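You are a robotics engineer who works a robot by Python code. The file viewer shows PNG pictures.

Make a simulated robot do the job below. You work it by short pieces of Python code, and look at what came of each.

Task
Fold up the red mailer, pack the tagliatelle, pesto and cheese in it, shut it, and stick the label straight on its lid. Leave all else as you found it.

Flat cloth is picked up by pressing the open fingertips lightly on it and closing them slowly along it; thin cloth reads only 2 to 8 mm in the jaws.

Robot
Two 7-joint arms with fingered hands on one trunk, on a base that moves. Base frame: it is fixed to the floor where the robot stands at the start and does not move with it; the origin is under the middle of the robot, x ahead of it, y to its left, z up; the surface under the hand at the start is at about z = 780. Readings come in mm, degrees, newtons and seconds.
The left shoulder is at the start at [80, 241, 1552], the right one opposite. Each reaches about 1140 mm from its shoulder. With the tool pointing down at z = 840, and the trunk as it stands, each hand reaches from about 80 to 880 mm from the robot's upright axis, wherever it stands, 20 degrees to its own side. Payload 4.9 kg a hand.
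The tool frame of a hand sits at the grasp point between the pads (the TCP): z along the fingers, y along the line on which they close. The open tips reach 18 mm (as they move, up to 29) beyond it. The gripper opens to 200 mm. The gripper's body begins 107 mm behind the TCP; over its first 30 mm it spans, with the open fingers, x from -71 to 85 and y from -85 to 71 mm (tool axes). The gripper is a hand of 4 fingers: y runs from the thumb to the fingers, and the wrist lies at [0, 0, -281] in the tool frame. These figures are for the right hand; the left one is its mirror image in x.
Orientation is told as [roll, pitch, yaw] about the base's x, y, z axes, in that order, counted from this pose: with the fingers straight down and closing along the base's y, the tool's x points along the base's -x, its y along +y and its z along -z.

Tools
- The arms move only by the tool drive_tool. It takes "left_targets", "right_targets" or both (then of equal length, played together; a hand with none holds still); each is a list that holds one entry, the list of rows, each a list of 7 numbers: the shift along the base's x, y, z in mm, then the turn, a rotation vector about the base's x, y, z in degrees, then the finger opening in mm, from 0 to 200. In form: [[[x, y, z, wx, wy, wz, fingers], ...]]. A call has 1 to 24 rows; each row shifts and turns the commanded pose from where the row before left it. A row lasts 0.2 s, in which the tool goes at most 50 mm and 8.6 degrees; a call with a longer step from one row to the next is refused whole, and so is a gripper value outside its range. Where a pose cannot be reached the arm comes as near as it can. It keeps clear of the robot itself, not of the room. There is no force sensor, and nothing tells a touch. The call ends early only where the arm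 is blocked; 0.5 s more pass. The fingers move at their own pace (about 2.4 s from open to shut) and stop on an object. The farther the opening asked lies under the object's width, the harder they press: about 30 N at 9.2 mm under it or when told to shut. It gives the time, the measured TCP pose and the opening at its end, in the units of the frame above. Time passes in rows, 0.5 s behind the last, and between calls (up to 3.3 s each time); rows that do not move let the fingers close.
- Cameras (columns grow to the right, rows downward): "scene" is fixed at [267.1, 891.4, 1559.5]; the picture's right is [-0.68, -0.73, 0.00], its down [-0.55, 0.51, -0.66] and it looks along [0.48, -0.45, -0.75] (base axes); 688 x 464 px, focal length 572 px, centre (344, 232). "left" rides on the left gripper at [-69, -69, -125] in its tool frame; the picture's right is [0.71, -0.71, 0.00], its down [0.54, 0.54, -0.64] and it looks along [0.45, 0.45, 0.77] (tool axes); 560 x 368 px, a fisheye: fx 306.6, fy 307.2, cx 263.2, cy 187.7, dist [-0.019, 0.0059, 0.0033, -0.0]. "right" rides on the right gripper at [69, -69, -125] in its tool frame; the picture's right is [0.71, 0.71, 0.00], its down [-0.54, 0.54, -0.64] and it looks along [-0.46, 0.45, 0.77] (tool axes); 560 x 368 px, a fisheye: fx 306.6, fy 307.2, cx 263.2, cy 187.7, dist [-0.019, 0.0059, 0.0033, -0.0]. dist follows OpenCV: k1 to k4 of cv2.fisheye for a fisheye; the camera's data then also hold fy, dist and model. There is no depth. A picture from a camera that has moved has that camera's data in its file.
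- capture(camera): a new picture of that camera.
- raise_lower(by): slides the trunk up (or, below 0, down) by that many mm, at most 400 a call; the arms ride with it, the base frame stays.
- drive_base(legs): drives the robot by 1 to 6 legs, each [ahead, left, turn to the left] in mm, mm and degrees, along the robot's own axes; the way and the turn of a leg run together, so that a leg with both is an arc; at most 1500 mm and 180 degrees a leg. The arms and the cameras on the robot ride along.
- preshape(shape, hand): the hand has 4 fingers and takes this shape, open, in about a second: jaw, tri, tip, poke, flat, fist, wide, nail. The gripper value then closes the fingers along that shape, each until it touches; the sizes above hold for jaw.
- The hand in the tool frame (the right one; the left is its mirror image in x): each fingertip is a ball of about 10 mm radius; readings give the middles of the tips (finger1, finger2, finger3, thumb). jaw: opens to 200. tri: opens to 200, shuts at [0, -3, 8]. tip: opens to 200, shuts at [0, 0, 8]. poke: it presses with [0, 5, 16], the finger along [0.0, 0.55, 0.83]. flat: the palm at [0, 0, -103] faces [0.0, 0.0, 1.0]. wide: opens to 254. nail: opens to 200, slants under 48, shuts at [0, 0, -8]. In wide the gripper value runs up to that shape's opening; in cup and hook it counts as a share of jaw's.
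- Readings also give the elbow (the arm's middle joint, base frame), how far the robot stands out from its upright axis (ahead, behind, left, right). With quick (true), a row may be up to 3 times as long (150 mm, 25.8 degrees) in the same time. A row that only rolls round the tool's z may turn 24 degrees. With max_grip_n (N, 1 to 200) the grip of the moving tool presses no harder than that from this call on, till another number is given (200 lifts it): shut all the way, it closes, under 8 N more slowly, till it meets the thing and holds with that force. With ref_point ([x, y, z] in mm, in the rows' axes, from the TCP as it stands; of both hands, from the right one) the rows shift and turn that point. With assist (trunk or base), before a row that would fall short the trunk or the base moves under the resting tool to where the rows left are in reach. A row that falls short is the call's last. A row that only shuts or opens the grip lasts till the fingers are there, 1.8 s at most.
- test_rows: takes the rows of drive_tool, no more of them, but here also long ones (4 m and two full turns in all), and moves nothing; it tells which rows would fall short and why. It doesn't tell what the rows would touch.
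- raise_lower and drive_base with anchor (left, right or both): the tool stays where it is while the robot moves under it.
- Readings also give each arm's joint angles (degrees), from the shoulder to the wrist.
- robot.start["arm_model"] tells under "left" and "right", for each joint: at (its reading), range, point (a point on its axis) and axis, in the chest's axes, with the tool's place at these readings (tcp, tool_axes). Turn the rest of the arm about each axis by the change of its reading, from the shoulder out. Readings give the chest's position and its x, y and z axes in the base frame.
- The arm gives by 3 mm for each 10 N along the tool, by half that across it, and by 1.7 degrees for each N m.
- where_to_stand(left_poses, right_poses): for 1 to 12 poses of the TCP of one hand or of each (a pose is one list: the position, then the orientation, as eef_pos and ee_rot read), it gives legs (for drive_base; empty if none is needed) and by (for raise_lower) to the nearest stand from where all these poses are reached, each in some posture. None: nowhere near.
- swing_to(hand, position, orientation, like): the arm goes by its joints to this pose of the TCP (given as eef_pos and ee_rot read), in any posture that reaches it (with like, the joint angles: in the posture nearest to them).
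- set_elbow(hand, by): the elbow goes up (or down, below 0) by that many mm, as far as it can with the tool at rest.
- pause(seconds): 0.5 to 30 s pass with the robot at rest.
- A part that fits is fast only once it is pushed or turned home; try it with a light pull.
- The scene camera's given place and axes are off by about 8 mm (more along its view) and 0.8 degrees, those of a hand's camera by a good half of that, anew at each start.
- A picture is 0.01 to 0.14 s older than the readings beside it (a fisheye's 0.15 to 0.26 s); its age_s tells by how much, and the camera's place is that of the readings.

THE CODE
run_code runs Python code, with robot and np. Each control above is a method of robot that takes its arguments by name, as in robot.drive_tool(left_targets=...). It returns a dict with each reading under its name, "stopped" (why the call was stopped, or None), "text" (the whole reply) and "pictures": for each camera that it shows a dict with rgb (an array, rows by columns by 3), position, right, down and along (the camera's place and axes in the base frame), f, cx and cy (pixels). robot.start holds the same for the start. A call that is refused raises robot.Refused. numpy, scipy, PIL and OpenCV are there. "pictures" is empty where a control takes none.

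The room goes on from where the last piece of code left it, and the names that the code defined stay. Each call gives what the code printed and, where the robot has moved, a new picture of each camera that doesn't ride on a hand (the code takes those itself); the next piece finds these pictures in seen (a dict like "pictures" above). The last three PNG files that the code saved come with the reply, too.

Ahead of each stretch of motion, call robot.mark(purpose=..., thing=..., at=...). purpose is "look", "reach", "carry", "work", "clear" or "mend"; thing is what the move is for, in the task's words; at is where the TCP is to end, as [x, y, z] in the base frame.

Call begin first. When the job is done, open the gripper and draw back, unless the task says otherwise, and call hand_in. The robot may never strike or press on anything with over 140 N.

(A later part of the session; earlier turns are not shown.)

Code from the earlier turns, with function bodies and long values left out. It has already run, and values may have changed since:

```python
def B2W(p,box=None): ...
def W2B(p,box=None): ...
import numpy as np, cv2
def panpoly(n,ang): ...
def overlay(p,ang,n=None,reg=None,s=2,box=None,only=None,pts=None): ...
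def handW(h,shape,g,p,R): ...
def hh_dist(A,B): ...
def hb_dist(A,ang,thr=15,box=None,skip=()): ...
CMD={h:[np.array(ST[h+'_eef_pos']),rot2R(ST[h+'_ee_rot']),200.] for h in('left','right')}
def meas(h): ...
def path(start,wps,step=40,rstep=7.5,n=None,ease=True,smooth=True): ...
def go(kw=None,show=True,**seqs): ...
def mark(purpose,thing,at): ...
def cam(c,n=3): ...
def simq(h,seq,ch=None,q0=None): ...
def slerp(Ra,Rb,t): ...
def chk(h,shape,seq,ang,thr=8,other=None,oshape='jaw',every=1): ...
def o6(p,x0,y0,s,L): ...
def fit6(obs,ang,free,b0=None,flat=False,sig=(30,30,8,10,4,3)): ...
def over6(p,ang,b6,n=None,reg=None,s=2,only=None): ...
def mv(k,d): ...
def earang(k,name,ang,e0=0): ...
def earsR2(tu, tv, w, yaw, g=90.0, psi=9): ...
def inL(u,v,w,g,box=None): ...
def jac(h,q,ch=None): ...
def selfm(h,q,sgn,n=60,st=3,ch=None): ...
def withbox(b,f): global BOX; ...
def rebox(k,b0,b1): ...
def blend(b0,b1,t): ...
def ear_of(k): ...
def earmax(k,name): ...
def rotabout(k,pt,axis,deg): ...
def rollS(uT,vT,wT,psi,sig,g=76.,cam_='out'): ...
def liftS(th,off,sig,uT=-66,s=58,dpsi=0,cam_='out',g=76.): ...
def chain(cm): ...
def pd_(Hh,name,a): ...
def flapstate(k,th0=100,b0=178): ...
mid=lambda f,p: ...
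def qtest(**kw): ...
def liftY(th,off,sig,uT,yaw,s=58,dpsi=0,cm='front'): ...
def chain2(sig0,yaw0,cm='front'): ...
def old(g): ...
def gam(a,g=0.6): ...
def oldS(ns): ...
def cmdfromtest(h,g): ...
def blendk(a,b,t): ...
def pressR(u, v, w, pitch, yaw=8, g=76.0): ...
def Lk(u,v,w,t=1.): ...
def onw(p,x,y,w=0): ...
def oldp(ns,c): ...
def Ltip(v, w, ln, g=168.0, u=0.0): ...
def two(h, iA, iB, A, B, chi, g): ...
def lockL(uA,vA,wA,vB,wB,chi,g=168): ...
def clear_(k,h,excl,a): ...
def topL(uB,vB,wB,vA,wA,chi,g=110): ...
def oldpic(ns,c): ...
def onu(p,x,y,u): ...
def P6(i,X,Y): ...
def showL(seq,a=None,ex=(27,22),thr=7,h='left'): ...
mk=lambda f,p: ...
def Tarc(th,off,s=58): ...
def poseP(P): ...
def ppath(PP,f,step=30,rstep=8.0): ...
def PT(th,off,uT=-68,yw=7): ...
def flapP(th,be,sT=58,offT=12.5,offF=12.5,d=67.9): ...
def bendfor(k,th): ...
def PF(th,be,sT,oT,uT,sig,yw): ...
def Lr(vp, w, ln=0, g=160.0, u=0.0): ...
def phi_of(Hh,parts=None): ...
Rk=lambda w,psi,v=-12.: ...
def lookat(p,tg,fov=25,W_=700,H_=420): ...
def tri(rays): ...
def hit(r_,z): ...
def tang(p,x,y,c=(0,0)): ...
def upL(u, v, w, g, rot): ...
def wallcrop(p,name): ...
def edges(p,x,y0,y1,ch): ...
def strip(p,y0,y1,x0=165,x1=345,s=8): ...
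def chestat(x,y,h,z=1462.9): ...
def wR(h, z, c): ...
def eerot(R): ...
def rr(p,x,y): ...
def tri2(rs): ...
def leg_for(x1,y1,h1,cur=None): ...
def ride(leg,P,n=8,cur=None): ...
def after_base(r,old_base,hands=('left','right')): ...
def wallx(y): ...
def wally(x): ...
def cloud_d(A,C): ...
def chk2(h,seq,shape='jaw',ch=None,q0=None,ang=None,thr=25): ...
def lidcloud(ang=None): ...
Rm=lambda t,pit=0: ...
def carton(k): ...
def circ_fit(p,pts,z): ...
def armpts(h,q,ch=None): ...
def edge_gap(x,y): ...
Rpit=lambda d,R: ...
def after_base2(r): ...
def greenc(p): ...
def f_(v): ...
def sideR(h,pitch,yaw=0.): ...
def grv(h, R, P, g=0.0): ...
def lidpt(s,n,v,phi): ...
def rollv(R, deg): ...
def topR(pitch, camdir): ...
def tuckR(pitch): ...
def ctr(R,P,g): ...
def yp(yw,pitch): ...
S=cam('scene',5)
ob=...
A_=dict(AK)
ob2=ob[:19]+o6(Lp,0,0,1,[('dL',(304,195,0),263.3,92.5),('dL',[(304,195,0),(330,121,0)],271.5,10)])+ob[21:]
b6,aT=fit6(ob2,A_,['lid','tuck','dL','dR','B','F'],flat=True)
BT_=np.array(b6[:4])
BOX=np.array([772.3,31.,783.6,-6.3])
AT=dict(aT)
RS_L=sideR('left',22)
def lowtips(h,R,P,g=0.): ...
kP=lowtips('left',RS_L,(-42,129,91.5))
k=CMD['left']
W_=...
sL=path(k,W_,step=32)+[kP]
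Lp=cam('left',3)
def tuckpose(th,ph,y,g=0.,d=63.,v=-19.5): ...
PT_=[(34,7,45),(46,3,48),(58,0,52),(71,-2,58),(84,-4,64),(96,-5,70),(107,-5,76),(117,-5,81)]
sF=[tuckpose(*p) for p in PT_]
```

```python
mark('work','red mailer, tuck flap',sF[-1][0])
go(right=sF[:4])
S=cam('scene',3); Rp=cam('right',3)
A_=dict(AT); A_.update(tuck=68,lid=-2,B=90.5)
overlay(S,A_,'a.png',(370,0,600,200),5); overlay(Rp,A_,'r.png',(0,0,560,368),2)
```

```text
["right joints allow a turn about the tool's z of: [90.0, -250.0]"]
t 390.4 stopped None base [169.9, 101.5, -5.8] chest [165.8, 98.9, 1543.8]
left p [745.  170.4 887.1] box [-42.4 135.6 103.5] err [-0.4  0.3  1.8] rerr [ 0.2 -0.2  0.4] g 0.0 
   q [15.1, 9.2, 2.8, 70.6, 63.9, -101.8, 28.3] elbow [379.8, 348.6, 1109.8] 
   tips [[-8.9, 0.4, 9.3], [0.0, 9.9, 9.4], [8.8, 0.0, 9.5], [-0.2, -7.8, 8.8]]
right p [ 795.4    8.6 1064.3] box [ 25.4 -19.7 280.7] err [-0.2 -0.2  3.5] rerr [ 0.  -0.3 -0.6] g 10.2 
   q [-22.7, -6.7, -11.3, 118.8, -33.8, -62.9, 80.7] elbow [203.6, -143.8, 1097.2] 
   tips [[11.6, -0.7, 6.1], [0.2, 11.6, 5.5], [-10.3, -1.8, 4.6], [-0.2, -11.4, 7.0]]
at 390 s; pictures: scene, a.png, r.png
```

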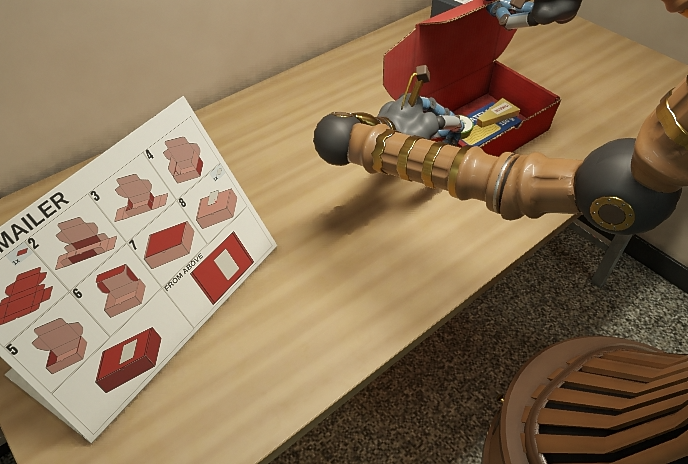

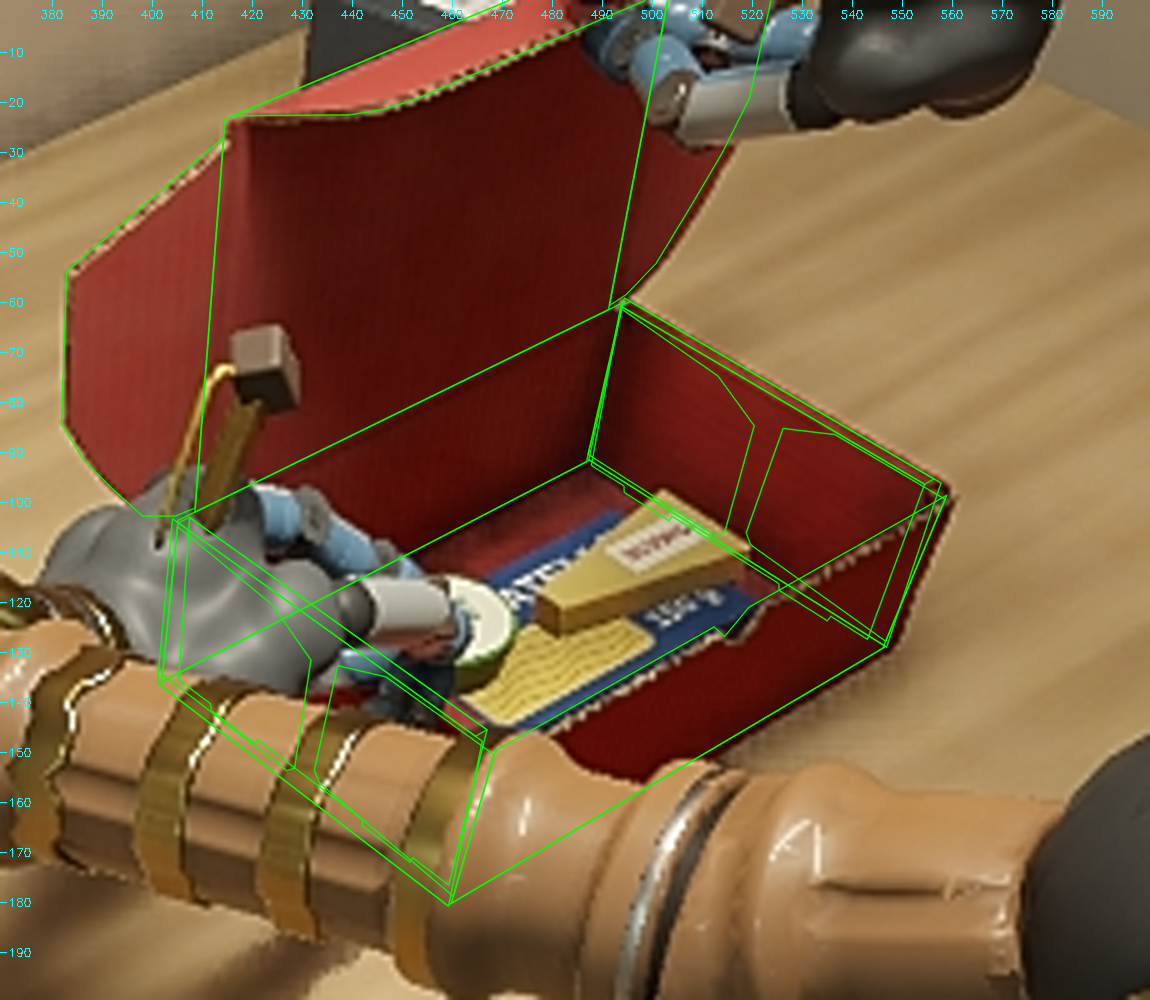

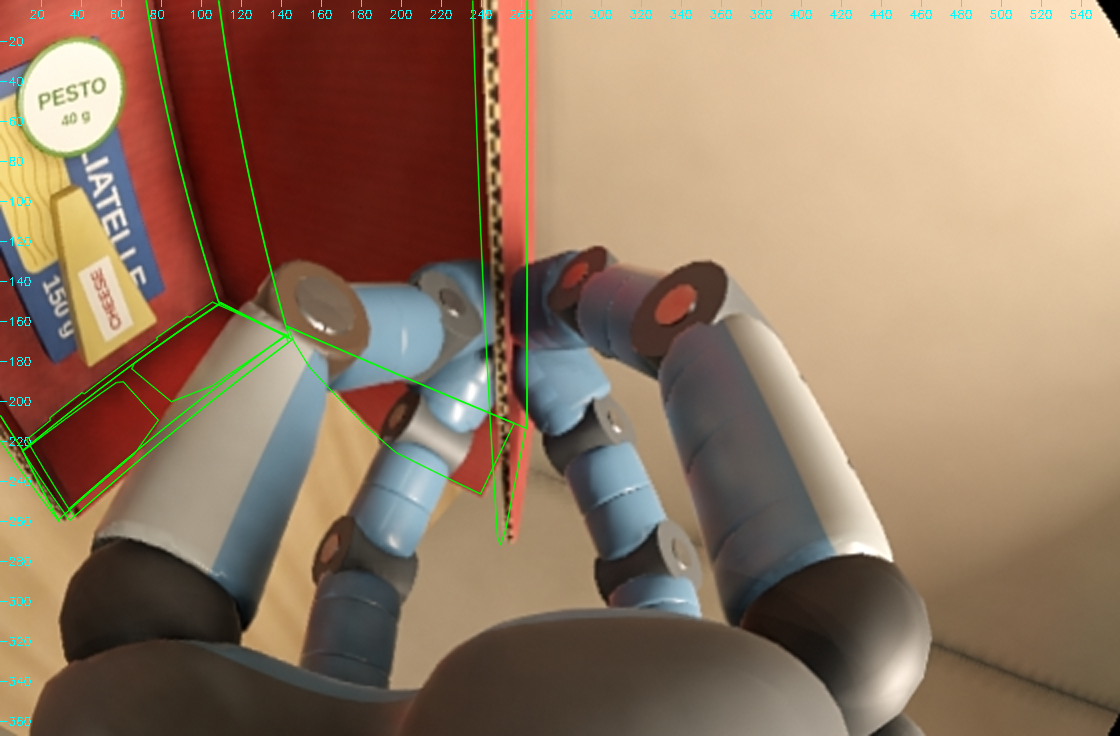

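```python
PT2=[(85,-4,65),(98,-5,72),(109,-5,79),(119,-5,85),(127,-5,89)]
sF=[tuckpose(*p) for p in PT2]
for p,k_,q in zip(PT2,sF,simq('right',sF)):
    A_=dict(AT); A_.update(tuck=p[0]-4,lid=p[1],B=90.5); H_=handW('right','jaw',12,k_[0],k_[1])
    print(p,W2B(k_[0]+k_[1]@[0,0,7]).round(),q.round(),round(hh_dist(H_,handW('left','jaw',0,kP[0],kP[1]))[0]),hb_dist(H_[~np.isin(H_[:,4],(7,17,27,37))],A_,30))
t_=qtest(right=sF); print(t_)
if t_=='OK':
    go(right=sF+[sF[-1]])
    S=cam('scene',3); Rp=cam('right',3)
    A_=dict(AT); A_.update(tuck=122,lid=-5,B=90.5)
    overlay(S,A_,'a.png',(370,0,600,200),5); overlay(Rp,A_,'r.png',(0,0,560,368),2)
```

```text
(85, -4, 65) [ 34. -19. 260.] [-23.  -9. -11. 114. -41. -52.  87.   0.] 130 {'tuck': (0.6, 12)}
(98, -5, 72) [ 36. -20. 247.] [-22. -11. -12. 110. -53. -43.  99.   0.] 121 {'tuck': (0.6, 2)}
(109, -5, 79) [ 38. -19. 235.] [-21. -12. -13. 104. -70. -36. 115.   0.] 112 {'tuck': (0.4, 12)}
(119, -5, 85) [ 42. -20. 225.] [-21. -12. -13.  98. -88. -34. 133.   0.] 93 {'tuck': (0.2, 2)}
(127, -5, 89) [ 46. -19. 217.] [ -22.  -10.  -12.   93. -101.  -34.  146.    0.] 80 {'tuck': (-0.0, 2)}
OK
["right joints allow a turn about the tool's z of: [20.0, -320.0]"]
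t 392.1 stopped None base [169.9, 101.5, -5.9] chest [165.5, 99.2, 1543.8]
left p [745.  170.5 887.2] box [-42.4 135.7 103.6] err [-0.4  0.4  1.9] rerr [ 0.2 -0.2  0.4] g 0.0 
   q [15.1, 9.2, 2.8, 70.6, 63.9, -101.8, 28.3] elbow [379.8, 348.6, 1109.8] 
   tips [[-8.9, 0.4, 9.3], [0.0, 9.9, 9.4], [8.8, 0.0, 9.5], [-0.2, -7.8, 8.8]]
right p [ 809.7    8.6 1006.4] box [ 39.6 -18.2 222.8] err [1.1 1.2 5.7] rerr [ 0.3 -1.2 -0.4] g 9.6 
   q [-23.1, -10.6, -11.4, 93.5, -102.3, -35.8, 147.7] elbow [174.5, -155.8, 1096.1] 
   tips [[12.5, 2.8, 5.7], [3.2, 13.3, 6.3], [-11.2, -2.7, 5.7], [0.5, -12.1, 7.0]]
at 392 s; pictures: scene, a.png, r.png
```

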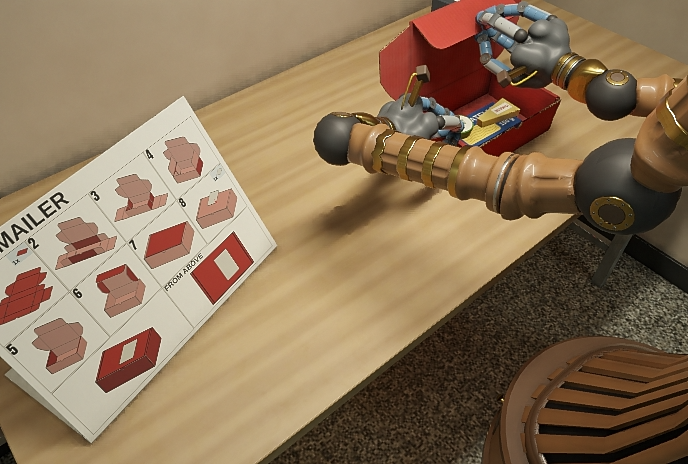

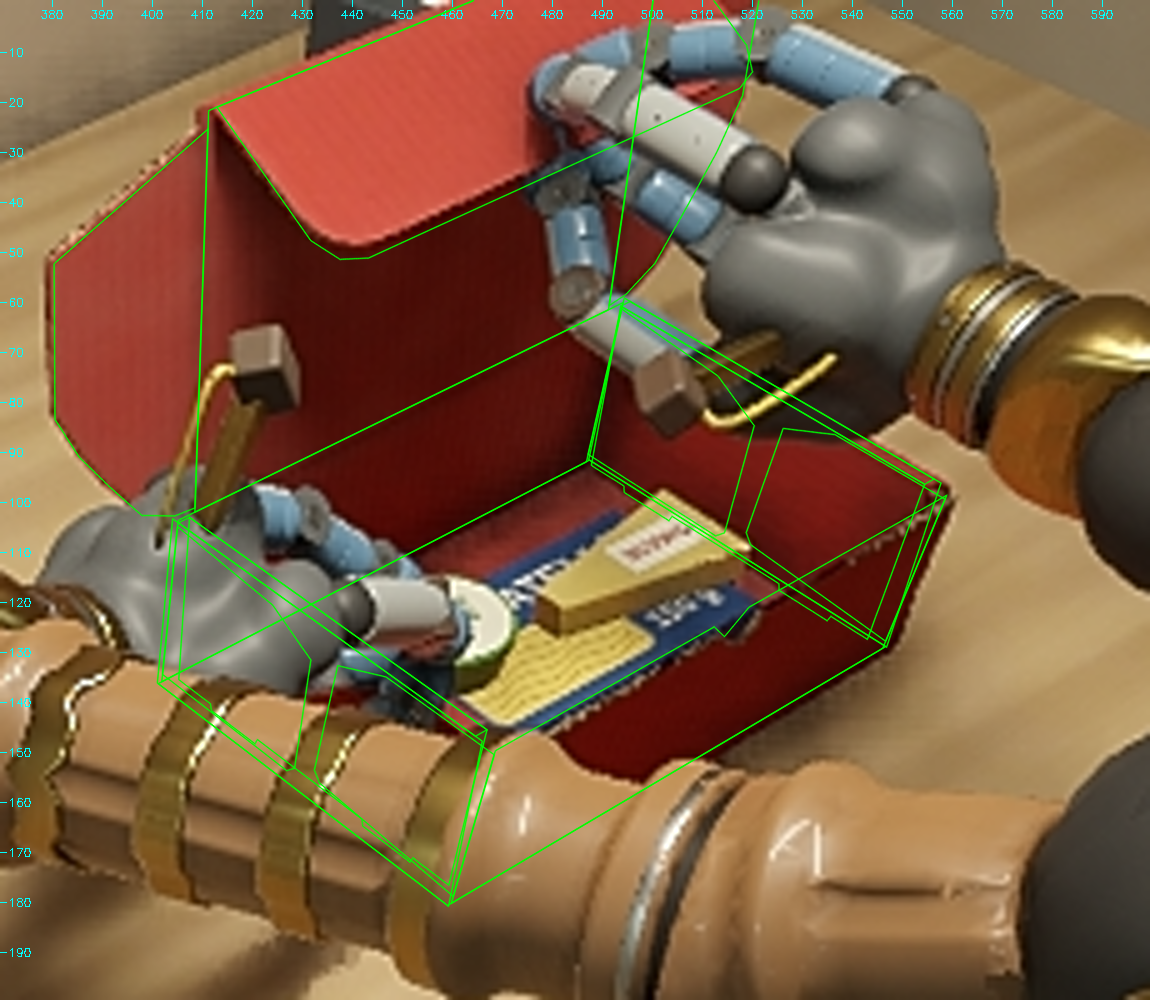

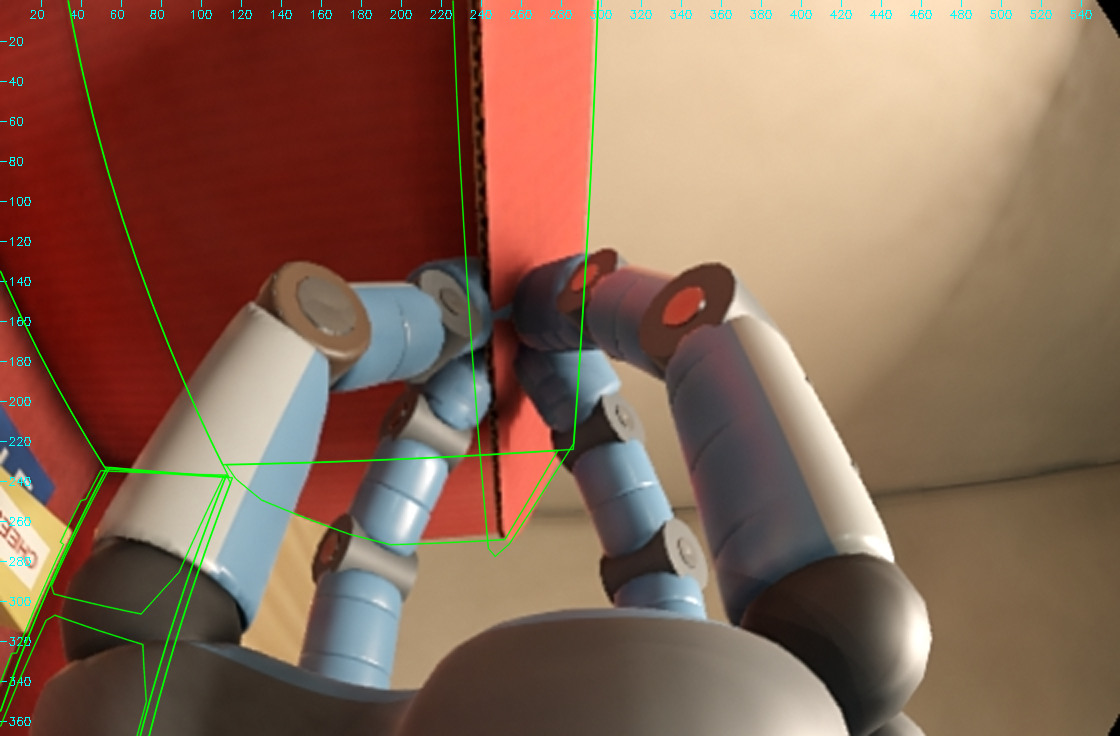

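```python
sBack=[tuckpose(*p) for p in [(113,-5,82),(98,-4,75),(84,-3,68),(72,-2,63),(64,-1.5,60)]]
ko=tuckpose(63,-1.5,60,g=40.)
sBack+=[[sBack[-1][0],sBack[-1][1],22.],ko,tuckpose(63,-1.5,60,g=40.,d=95)]
def uptips(h,R,P,g):
    # pose with the middle of the two camera-side tips at box point P
    mx=1 if h=='right' else -1; r_=g/2+10; return [B2W(P)-R@np.array([mx*r_/2,-r_/2,8.3]),R,float(g)]
RS_R=sideR('right',22,3); RS_L=sideR('left',22,3)
kpR=uptips('right',RS_R,(90,-222,207),40); kpL=uptips('left',RS_L,(88,222,207),40)
k=sBack[-1]
WR=[[B2W((-18,-95,292)),slerp(k[1],RS_R,0.25),40.],[B2W((-8,-190,258)),slerp(k[1],RS_R,0.6),40.],[B2W((40,-240,212)),slerp(k[1],RS_R,0.9),40.],kpR]
sR=path(k,WR,step=40,rstep=8.2)
kl=CMD['left']
WL=[mv(kl,(0,8,20)),[B2W((-15,205,150)),slerp(kl[1],RS_L,0.5),20.],[B2W((40,243,180)),RS_L,36.],kpL]
sL=path(kl,WL,n=len(sR))
A_=dict(AT); A_.update(tuck=62,lid=-2,B=90.5)
print(len(sR)); chk2('right',sBack[-3:]+sR,ang=A_,q0=simq('right',sBack[:-3])[-1][:7]); chk2('left',sL,ang=A_)
print(qtest(right=sBack+sR),qtest(left=sL))
```

```text
13
0 [ 797.    9. 1067.] 22 q [-19, -7, -14, 118, -34, -60, 80, 0] card h/a 504 588 lid a 122 wall 402 302 tab 256 {'tuck': (-0.1, 7)}
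1 [ 797.    9. 1068.] 40 q [-19, -7, -14, 118, -34, -60, 80, 0] card h/a 504 589 lid a 122 wall 398 302 tab 252 {'tuck': (7.3, 7)}
2 [ 770.   12. 1083.] 40 q [-20, -9, -15, 123, -35, -63, 80, 0] card h/a 520 603 lid a 154 wall 426 302 tab 267 {'tuck': (14.6, 7)}
3 [ 763.   -1. 1083.] 40 q [-19, -11, -12, 125, -28, -62, 76, 0] card h/a 542 623 lid a 157 wall 431 302 tab 266 {'tuck': (13.9, 17)}
4 [ 752.  -27. 1081.] 40 q [-16, -13, -7, 129, -14, -63, 68, 0] card h/a 577 663 lid a 162 wall 440 302 tab 263 {'tuck': (13.2, 17)}
5 [ 745.  -52. 1077.] 40 q [-14, -14, -2, 131, 1, -66, 61, 0] card h/a 604 700 lid a 161 wall 443 302 tab 258 {'tuck': (12.1, 17)}
6 [ 744.  -76. 1073.] 40 q [-11, -12, 4, 130, 16, -71, 55, 0] card h/a 629 733 lid a 160 wall 441 302 tab 253 {'tuck': (16.4, 7)}
7 [ 744. -101. 1066.] 40 q [-8, -10, 9, 127, 28, -77, 50, 0] card h/a 654 765 lid a 162 wall 438 297 tab 245 {'tuck': (14.7, 7)}
8 [ 744. -126. 1056.] 40 q [-5, -7, 14, 123, 38, -84, 45, 0] card h/a 676 796 lid a 170 wall 434 246 tab 235 {}
9 [ 744. -148. 1046.] 40 q [-2, -3, 17, 117, 45, -90, 42, 0] card h/a 697 824 lid a 182 wall 430 199 tab 225 {}
10 [ 745. -168. 1036.] 40 q [0, 1, 20, 110, 51, -97, 40, 0] card h/a 715 848 lid a 196 wall 425 156 tab 214 {}
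11 [ 754. -188. 1023.] 40 q [3, 7, 22, 101, 54, -103, 38, 0] card h/a 731 870 lid a 195 wall 413 115 tab 201 {}
12 [ 769. -204. 1009.] 40 q [5, 13, 24, 89, 55, -108, 35, 0] card h/a 744 873 lid a 187 wall 393 81 tab 188 {}
13 [ 787. -212.  995.] 40 q [7, 19, 24, 76, 54, -111, 32, 0] card h/a 750 872 lid a 177 wall 369 58 tab 174 {}
14 [ 819. -215.  980.] 40 q [10, 27, 23, 60, 52, -111, 28, 0] card h/a 748 877 lid a 164 wall 328 47 tab 160 {'dR': (18.7, 7)}
15 [ 835. -215.  974.] 40 q [12, 31, 23, 51, 51, -110, 26, 0] card h/a 747 883 lid a 161 wall 309 44 tab 154 {'dR': (22.4, 7)}
0 [746. 173. 895.] 0 q [15, 10, 3, 70, 64, -103, 29, 0] card h/a 139 143 lid a 123 wall 409 717 tab 89 {'eFL': (10.8, 27), 'oL': (6.5, 17), 'sL': (5.4, 27), 'iL': (8.5, 27)}
1 [747. 181. 909.] 2 q [16, 10, 3, 72, 64, -104, 30, 0] card h/a 139 143 lid a 128 wall 409 725 tab 101 {'oL': (20.7, 27), 'sL': (19.9, 27), 'iL': (24.0, 27)}
2 [752. 195. 917.] 7 q [17, 11, 4, 72, 64, -106, 31, 0] card h/a 132 136 lid a 136 wall 405 739 tab 108 {}
3 [761. 212. 923.] 12 q [18, 12, 4, 71, 64, -107, 31, 0] card h/a 121 125 lid a 144 wall 398 756 tab 112 {}
4 [772. 228. 929.] 17 q [19, 14, 5, 70, 63, -108, 30, 0] card h/a 109 113 lid a 152 wall 389 772 tab 117 {}
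5 [783. 240. 936.] 21 q [20, 15, 5, 69, 63, -109, 30, 0] card h/a 100 104 lid a 158 wall 379 784 tab 122 {}
6 [796. 250. 944.] 25 q [20, 17, 5, 67, 63, -109, 30, 0] card h/a 90 94 lid a 164 wall 368 785 tab 128 {}
7 [811. 260. 952.] 29 q [21, 19, 6, 65, 62, -110, 30, 0] card h/a 80 84 lid a 169 wall 355 785 tab 135 {}
8 [827. 267. 959.] 33 q [21, 22, 6, 63, 62, -110, 30, 0] card h/a 70 74 lid a 172 wall 340 785 tab 141 {}
9 [843. 268. 965.] 36 q [21, 24, 6, 61, 62, -109, 30, 0] card h/a 60 64 lid a 171 wall 324 785 tab 146 {}
10 [860. 266. 969.] 38 q [21, 26, 5, 57, 62, -108, 30, 0] card h/a 50 54 lid a 168 wall 307 785 tab 150 {'dL': (23.5, 7)}
11 [878. 261. 973.] 39 q [20, 29, 5, 54, 62, -107, 29, 0] card h/a 41 45 lid a 163 wall 289 785 tab 153 {'dL': (22.1, 7)}
12 [885. 258. 974.] 40 q [20, 30, 5, 52, 62, -106, 29, 0] card h/a 38 42 lid a 161 wall 282 785 tab 154 {'dL': (22.9, 37)}
OK OK
at 392 s; pictures: scene
```

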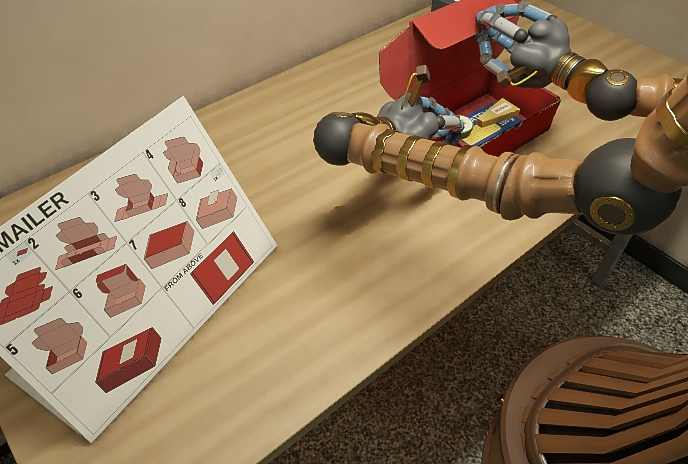

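```python
sBack[-1]=tuckpose(63,-1.5,60,g=40.,d=100)
mark('clear','red mailer, tuck flap',sBack[-1][0])
go(right=sBack)
S=cam('scene',4); Rp=cam('right',4)
overlay(S,A_,'a.png',(370,0,600,200),5); overlay(Rp,A_,'r.png',(0,0,560,368),2)
```

```text
["right joints allow a turn about the tool's z of: [90.0, -260.0]"]
t 394.7 stopped None base [169.8, 101.5, -5.8] chest [166.0, 99.0, 1543.7]
left p [744.9 170.6 887.1] box [-42.6 135.8 103.5] err [-0.5  0.5  1.8] rerr [ 0.2 -0.2  0.4] g 0.0 
   q [15.1, 9.1, 2.8, 70.7, 63.9, -101.8, 28.3] elbow [379.1, 348.1, 1109.2] 
   tips [[-8.9, 0.4, 9.3], [0.0, 9.9, 9.4], [8.8, 0.0, 9.5], [-0.2, -7.8, 8.8]]
right p [ 766.3   10.  1087.5] box [ -3.7 -21.5 303.9] err [ 1.2 -2.2  1.7] rerr [ 0.   0.1 -0.3] g 39.2 
   q [-20.8, -9.9, -15.1, 124.0, -36.5, -64.0, 80.7] elbow [174.6, -150.1, 1094.2] 
   tips [[28.8, -0.2, 7.7], [0.2, 30.1, 9.2], [-28.5, 0.6, 8.2], [0.3, -29.9, 8.2]]
at 395 s; pictures: scene, a.png, r.png
```

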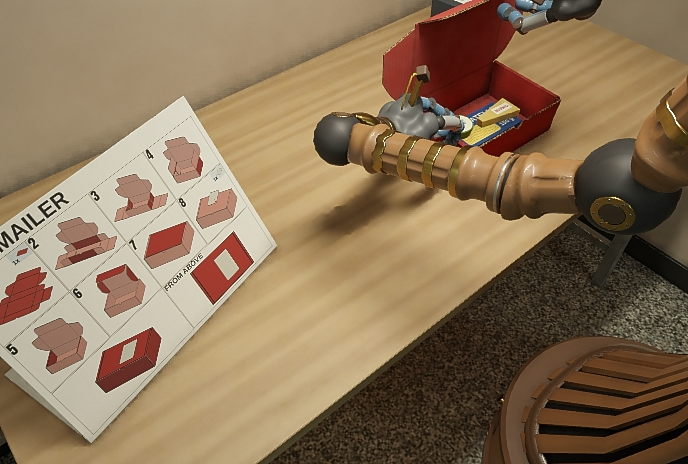

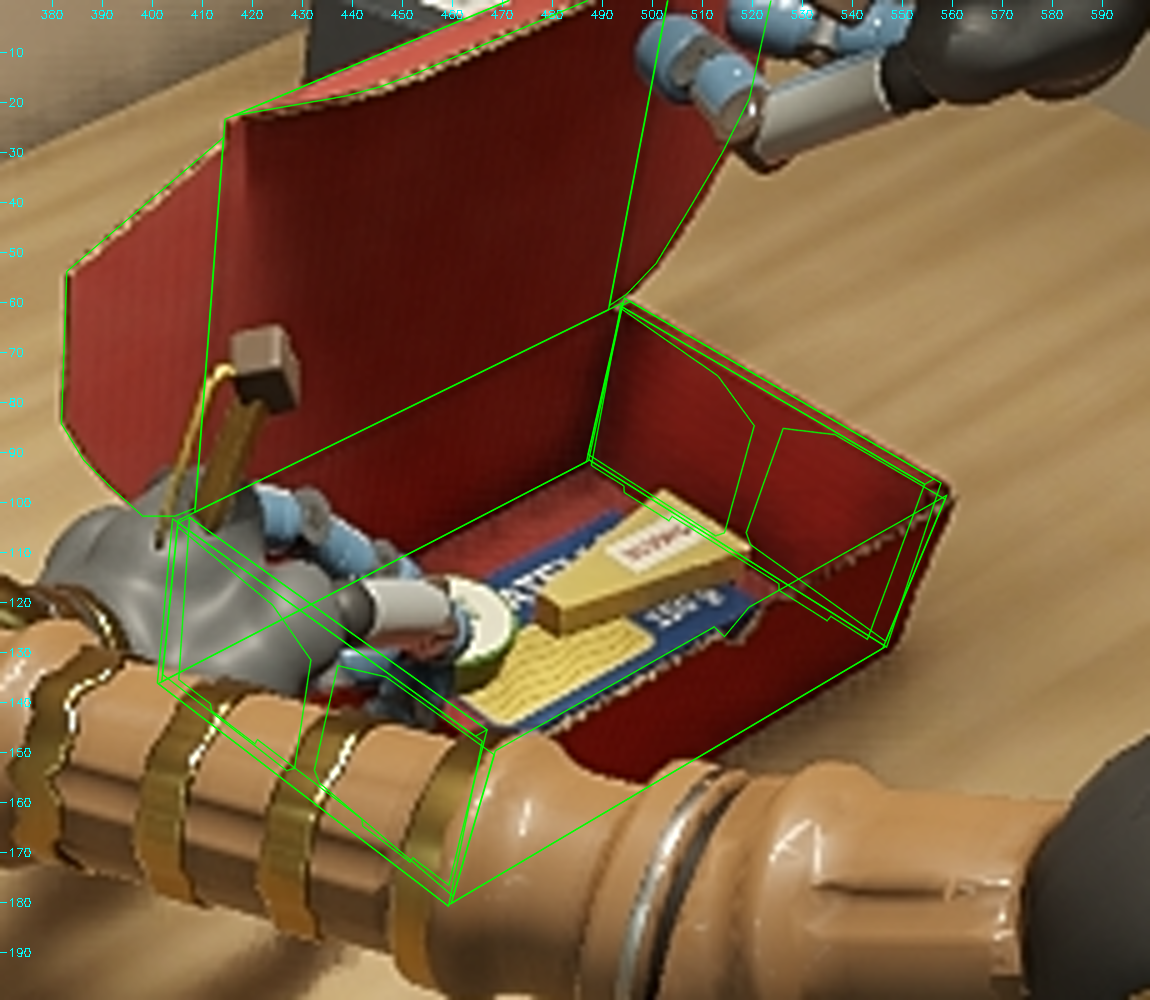

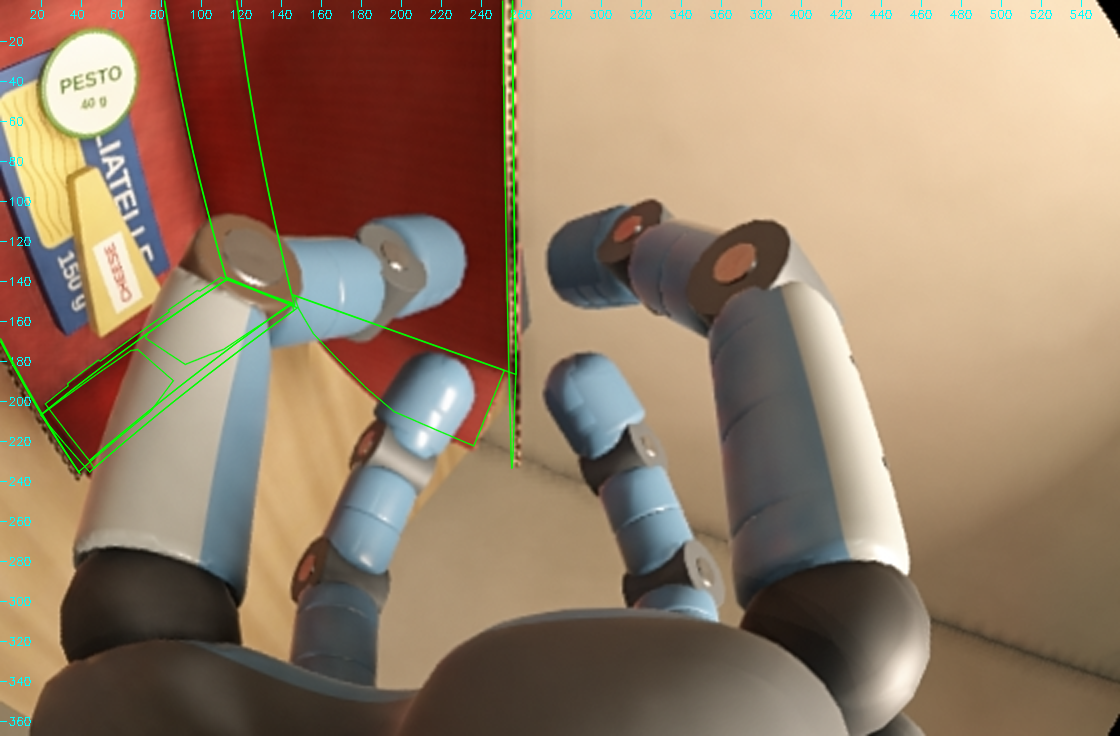

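```python
import inspect
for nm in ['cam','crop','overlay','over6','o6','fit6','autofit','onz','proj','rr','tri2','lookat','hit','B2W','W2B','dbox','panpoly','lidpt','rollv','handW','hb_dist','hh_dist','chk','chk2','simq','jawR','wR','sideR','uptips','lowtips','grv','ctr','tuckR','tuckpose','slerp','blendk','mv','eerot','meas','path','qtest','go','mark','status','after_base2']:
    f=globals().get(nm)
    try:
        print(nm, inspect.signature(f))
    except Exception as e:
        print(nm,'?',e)
print(A_)
print(BOX)
for h in CMD: print(h, CMD[h])
ps=cam('scene','s0')
```

```text
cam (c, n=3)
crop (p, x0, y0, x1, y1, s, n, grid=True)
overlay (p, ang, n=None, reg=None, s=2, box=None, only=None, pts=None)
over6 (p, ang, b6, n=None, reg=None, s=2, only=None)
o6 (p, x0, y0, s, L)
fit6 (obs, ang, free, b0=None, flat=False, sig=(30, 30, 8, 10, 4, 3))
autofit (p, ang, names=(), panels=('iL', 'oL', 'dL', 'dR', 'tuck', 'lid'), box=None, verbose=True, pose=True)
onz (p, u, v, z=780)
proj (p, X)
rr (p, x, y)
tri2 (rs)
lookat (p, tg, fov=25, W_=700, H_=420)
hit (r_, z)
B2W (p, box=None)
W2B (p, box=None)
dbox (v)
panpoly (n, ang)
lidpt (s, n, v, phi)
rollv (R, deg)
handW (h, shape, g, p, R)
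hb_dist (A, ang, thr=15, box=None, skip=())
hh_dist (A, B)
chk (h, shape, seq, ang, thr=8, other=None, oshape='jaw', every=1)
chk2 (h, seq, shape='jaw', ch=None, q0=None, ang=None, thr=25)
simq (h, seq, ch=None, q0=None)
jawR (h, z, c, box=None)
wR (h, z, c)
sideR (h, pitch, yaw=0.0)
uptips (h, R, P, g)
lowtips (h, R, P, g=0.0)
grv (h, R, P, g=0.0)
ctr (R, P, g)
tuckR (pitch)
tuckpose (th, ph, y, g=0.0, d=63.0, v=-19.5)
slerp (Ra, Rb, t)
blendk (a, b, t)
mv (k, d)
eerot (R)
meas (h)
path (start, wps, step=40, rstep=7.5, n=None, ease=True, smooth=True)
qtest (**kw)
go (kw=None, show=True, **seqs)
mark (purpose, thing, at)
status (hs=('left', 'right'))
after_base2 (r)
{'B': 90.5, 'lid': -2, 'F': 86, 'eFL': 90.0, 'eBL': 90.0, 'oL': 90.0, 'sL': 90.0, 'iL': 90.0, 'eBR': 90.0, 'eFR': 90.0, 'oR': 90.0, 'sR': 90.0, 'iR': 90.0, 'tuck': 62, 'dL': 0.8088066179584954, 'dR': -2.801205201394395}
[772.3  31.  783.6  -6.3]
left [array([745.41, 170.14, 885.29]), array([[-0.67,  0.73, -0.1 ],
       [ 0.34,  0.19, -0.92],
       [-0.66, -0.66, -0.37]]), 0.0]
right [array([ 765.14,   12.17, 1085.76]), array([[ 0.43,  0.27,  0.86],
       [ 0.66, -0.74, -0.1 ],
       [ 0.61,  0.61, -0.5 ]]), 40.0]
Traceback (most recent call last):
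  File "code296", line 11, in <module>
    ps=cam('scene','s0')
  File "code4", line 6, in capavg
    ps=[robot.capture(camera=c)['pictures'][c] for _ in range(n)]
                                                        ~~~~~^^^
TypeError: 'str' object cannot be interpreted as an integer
at 395 s; pictures: none, as the robot has not moved
```

```python
ps=cam('scene',3); pl=cam('left',3); pr=cam('right',3)
from PIL import Image
def savep(p,n,s=2):
    im=Image.fromarray(np.clip(p['rgb'],0,255).astype(np.uint8)); im=im.resize((im.width*s,im.height*s),Image.LANCZOS); im.save(n)
savep(ps,'s.png'); savep(pl,'l.png'); savep(pr,'r.png')
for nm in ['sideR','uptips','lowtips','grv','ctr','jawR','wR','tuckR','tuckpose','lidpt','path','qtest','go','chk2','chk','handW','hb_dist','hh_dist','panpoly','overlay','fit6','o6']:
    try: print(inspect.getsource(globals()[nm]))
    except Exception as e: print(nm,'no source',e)
```

```text
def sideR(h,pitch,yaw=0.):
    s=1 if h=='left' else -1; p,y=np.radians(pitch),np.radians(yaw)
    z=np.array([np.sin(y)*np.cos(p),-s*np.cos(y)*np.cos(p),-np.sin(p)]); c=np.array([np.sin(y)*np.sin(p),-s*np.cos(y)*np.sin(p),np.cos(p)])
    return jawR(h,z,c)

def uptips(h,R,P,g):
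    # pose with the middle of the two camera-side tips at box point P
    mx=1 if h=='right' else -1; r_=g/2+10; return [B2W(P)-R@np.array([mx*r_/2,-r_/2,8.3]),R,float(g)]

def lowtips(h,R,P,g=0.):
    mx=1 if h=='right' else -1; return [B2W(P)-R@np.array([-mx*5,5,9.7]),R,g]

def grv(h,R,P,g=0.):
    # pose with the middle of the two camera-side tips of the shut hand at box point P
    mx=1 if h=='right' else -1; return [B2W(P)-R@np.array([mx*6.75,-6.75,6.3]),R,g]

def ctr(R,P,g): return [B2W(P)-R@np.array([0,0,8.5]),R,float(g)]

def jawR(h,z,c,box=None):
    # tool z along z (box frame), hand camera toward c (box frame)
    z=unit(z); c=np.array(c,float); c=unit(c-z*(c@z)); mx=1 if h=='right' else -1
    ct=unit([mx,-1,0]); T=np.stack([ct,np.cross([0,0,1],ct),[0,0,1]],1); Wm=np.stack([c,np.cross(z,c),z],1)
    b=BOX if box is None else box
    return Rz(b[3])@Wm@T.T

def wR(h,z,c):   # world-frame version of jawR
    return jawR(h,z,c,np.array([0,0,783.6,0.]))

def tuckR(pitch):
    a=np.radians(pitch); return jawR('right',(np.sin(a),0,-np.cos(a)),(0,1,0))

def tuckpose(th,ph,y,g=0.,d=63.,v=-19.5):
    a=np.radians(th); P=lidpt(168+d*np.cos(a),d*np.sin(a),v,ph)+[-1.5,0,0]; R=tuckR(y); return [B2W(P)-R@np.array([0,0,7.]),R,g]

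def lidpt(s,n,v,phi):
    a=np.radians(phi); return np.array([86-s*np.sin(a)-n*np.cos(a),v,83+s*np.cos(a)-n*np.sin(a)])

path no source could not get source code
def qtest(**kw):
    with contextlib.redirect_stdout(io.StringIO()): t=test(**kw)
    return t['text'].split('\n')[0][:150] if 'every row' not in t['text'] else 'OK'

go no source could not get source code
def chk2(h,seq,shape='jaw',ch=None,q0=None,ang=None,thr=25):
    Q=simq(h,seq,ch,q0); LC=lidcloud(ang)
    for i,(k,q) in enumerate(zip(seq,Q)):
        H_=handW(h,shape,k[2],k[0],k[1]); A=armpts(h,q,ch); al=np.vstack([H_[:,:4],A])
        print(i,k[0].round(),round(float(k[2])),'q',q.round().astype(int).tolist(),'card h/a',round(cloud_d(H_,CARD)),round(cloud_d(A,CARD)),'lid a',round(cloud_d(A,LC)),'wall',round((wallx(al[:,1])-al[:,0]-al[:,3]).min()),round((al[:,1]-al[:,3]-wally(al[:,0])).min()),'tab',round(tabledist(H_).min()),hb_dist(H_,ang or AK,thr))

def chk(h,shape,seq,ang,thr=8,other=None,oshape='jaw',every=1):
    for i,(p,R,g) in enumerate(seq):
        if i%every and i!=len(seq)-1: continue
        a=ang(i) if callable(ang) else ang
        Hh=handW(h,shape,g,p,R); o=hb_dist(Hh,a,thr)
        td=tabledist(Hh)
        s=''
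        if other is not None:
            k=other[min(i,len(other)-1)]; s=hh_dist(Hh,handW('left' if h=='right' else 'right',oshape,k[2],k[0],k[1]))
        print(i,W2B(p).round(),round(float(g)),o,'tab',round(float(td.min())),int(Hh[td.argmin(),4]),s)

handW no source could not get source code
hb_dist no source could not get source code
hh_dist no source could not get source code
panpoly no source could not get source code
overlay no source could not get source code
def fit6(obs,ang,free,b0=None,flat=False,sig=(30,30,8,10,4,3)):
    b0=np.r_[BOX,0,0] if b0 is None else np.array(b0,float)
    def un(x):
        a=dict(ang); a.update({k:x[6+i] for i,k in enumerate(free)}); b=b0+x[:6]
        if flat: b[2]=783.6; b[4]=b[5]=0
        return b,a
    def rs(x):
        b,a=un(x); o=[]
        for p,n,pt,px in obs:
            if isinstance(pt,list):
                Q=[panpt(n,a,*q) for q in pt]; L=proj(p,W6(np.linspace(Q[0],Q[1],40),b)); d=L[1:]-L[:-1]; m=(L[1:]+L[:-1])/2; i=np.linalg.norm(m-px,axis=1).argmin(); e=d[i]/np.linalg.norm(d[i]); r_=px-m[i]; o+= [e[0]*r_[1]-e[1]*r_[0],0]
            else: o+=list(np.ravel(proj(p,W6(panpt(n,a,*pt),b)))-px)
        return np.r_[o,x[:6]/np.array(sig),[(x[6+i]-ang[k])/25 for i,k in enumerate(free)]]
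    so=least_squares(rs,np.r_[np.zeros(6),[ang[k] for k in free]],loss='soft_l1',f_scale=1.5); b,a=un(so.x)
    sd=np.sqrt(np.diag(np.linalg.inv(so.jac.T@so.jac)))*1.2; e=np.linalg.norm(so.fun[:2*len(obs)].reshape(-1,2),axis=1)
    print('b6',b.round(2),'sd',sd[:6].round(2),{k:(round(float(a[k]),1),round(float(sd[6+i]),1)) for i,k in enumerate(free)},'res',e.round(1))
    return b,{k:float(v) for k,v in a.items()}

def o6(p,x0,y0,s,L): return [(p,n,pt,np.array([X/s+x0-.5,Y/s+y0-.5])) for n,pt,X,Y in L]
at 395 s; pictures: s.png, l.png, r.png
```

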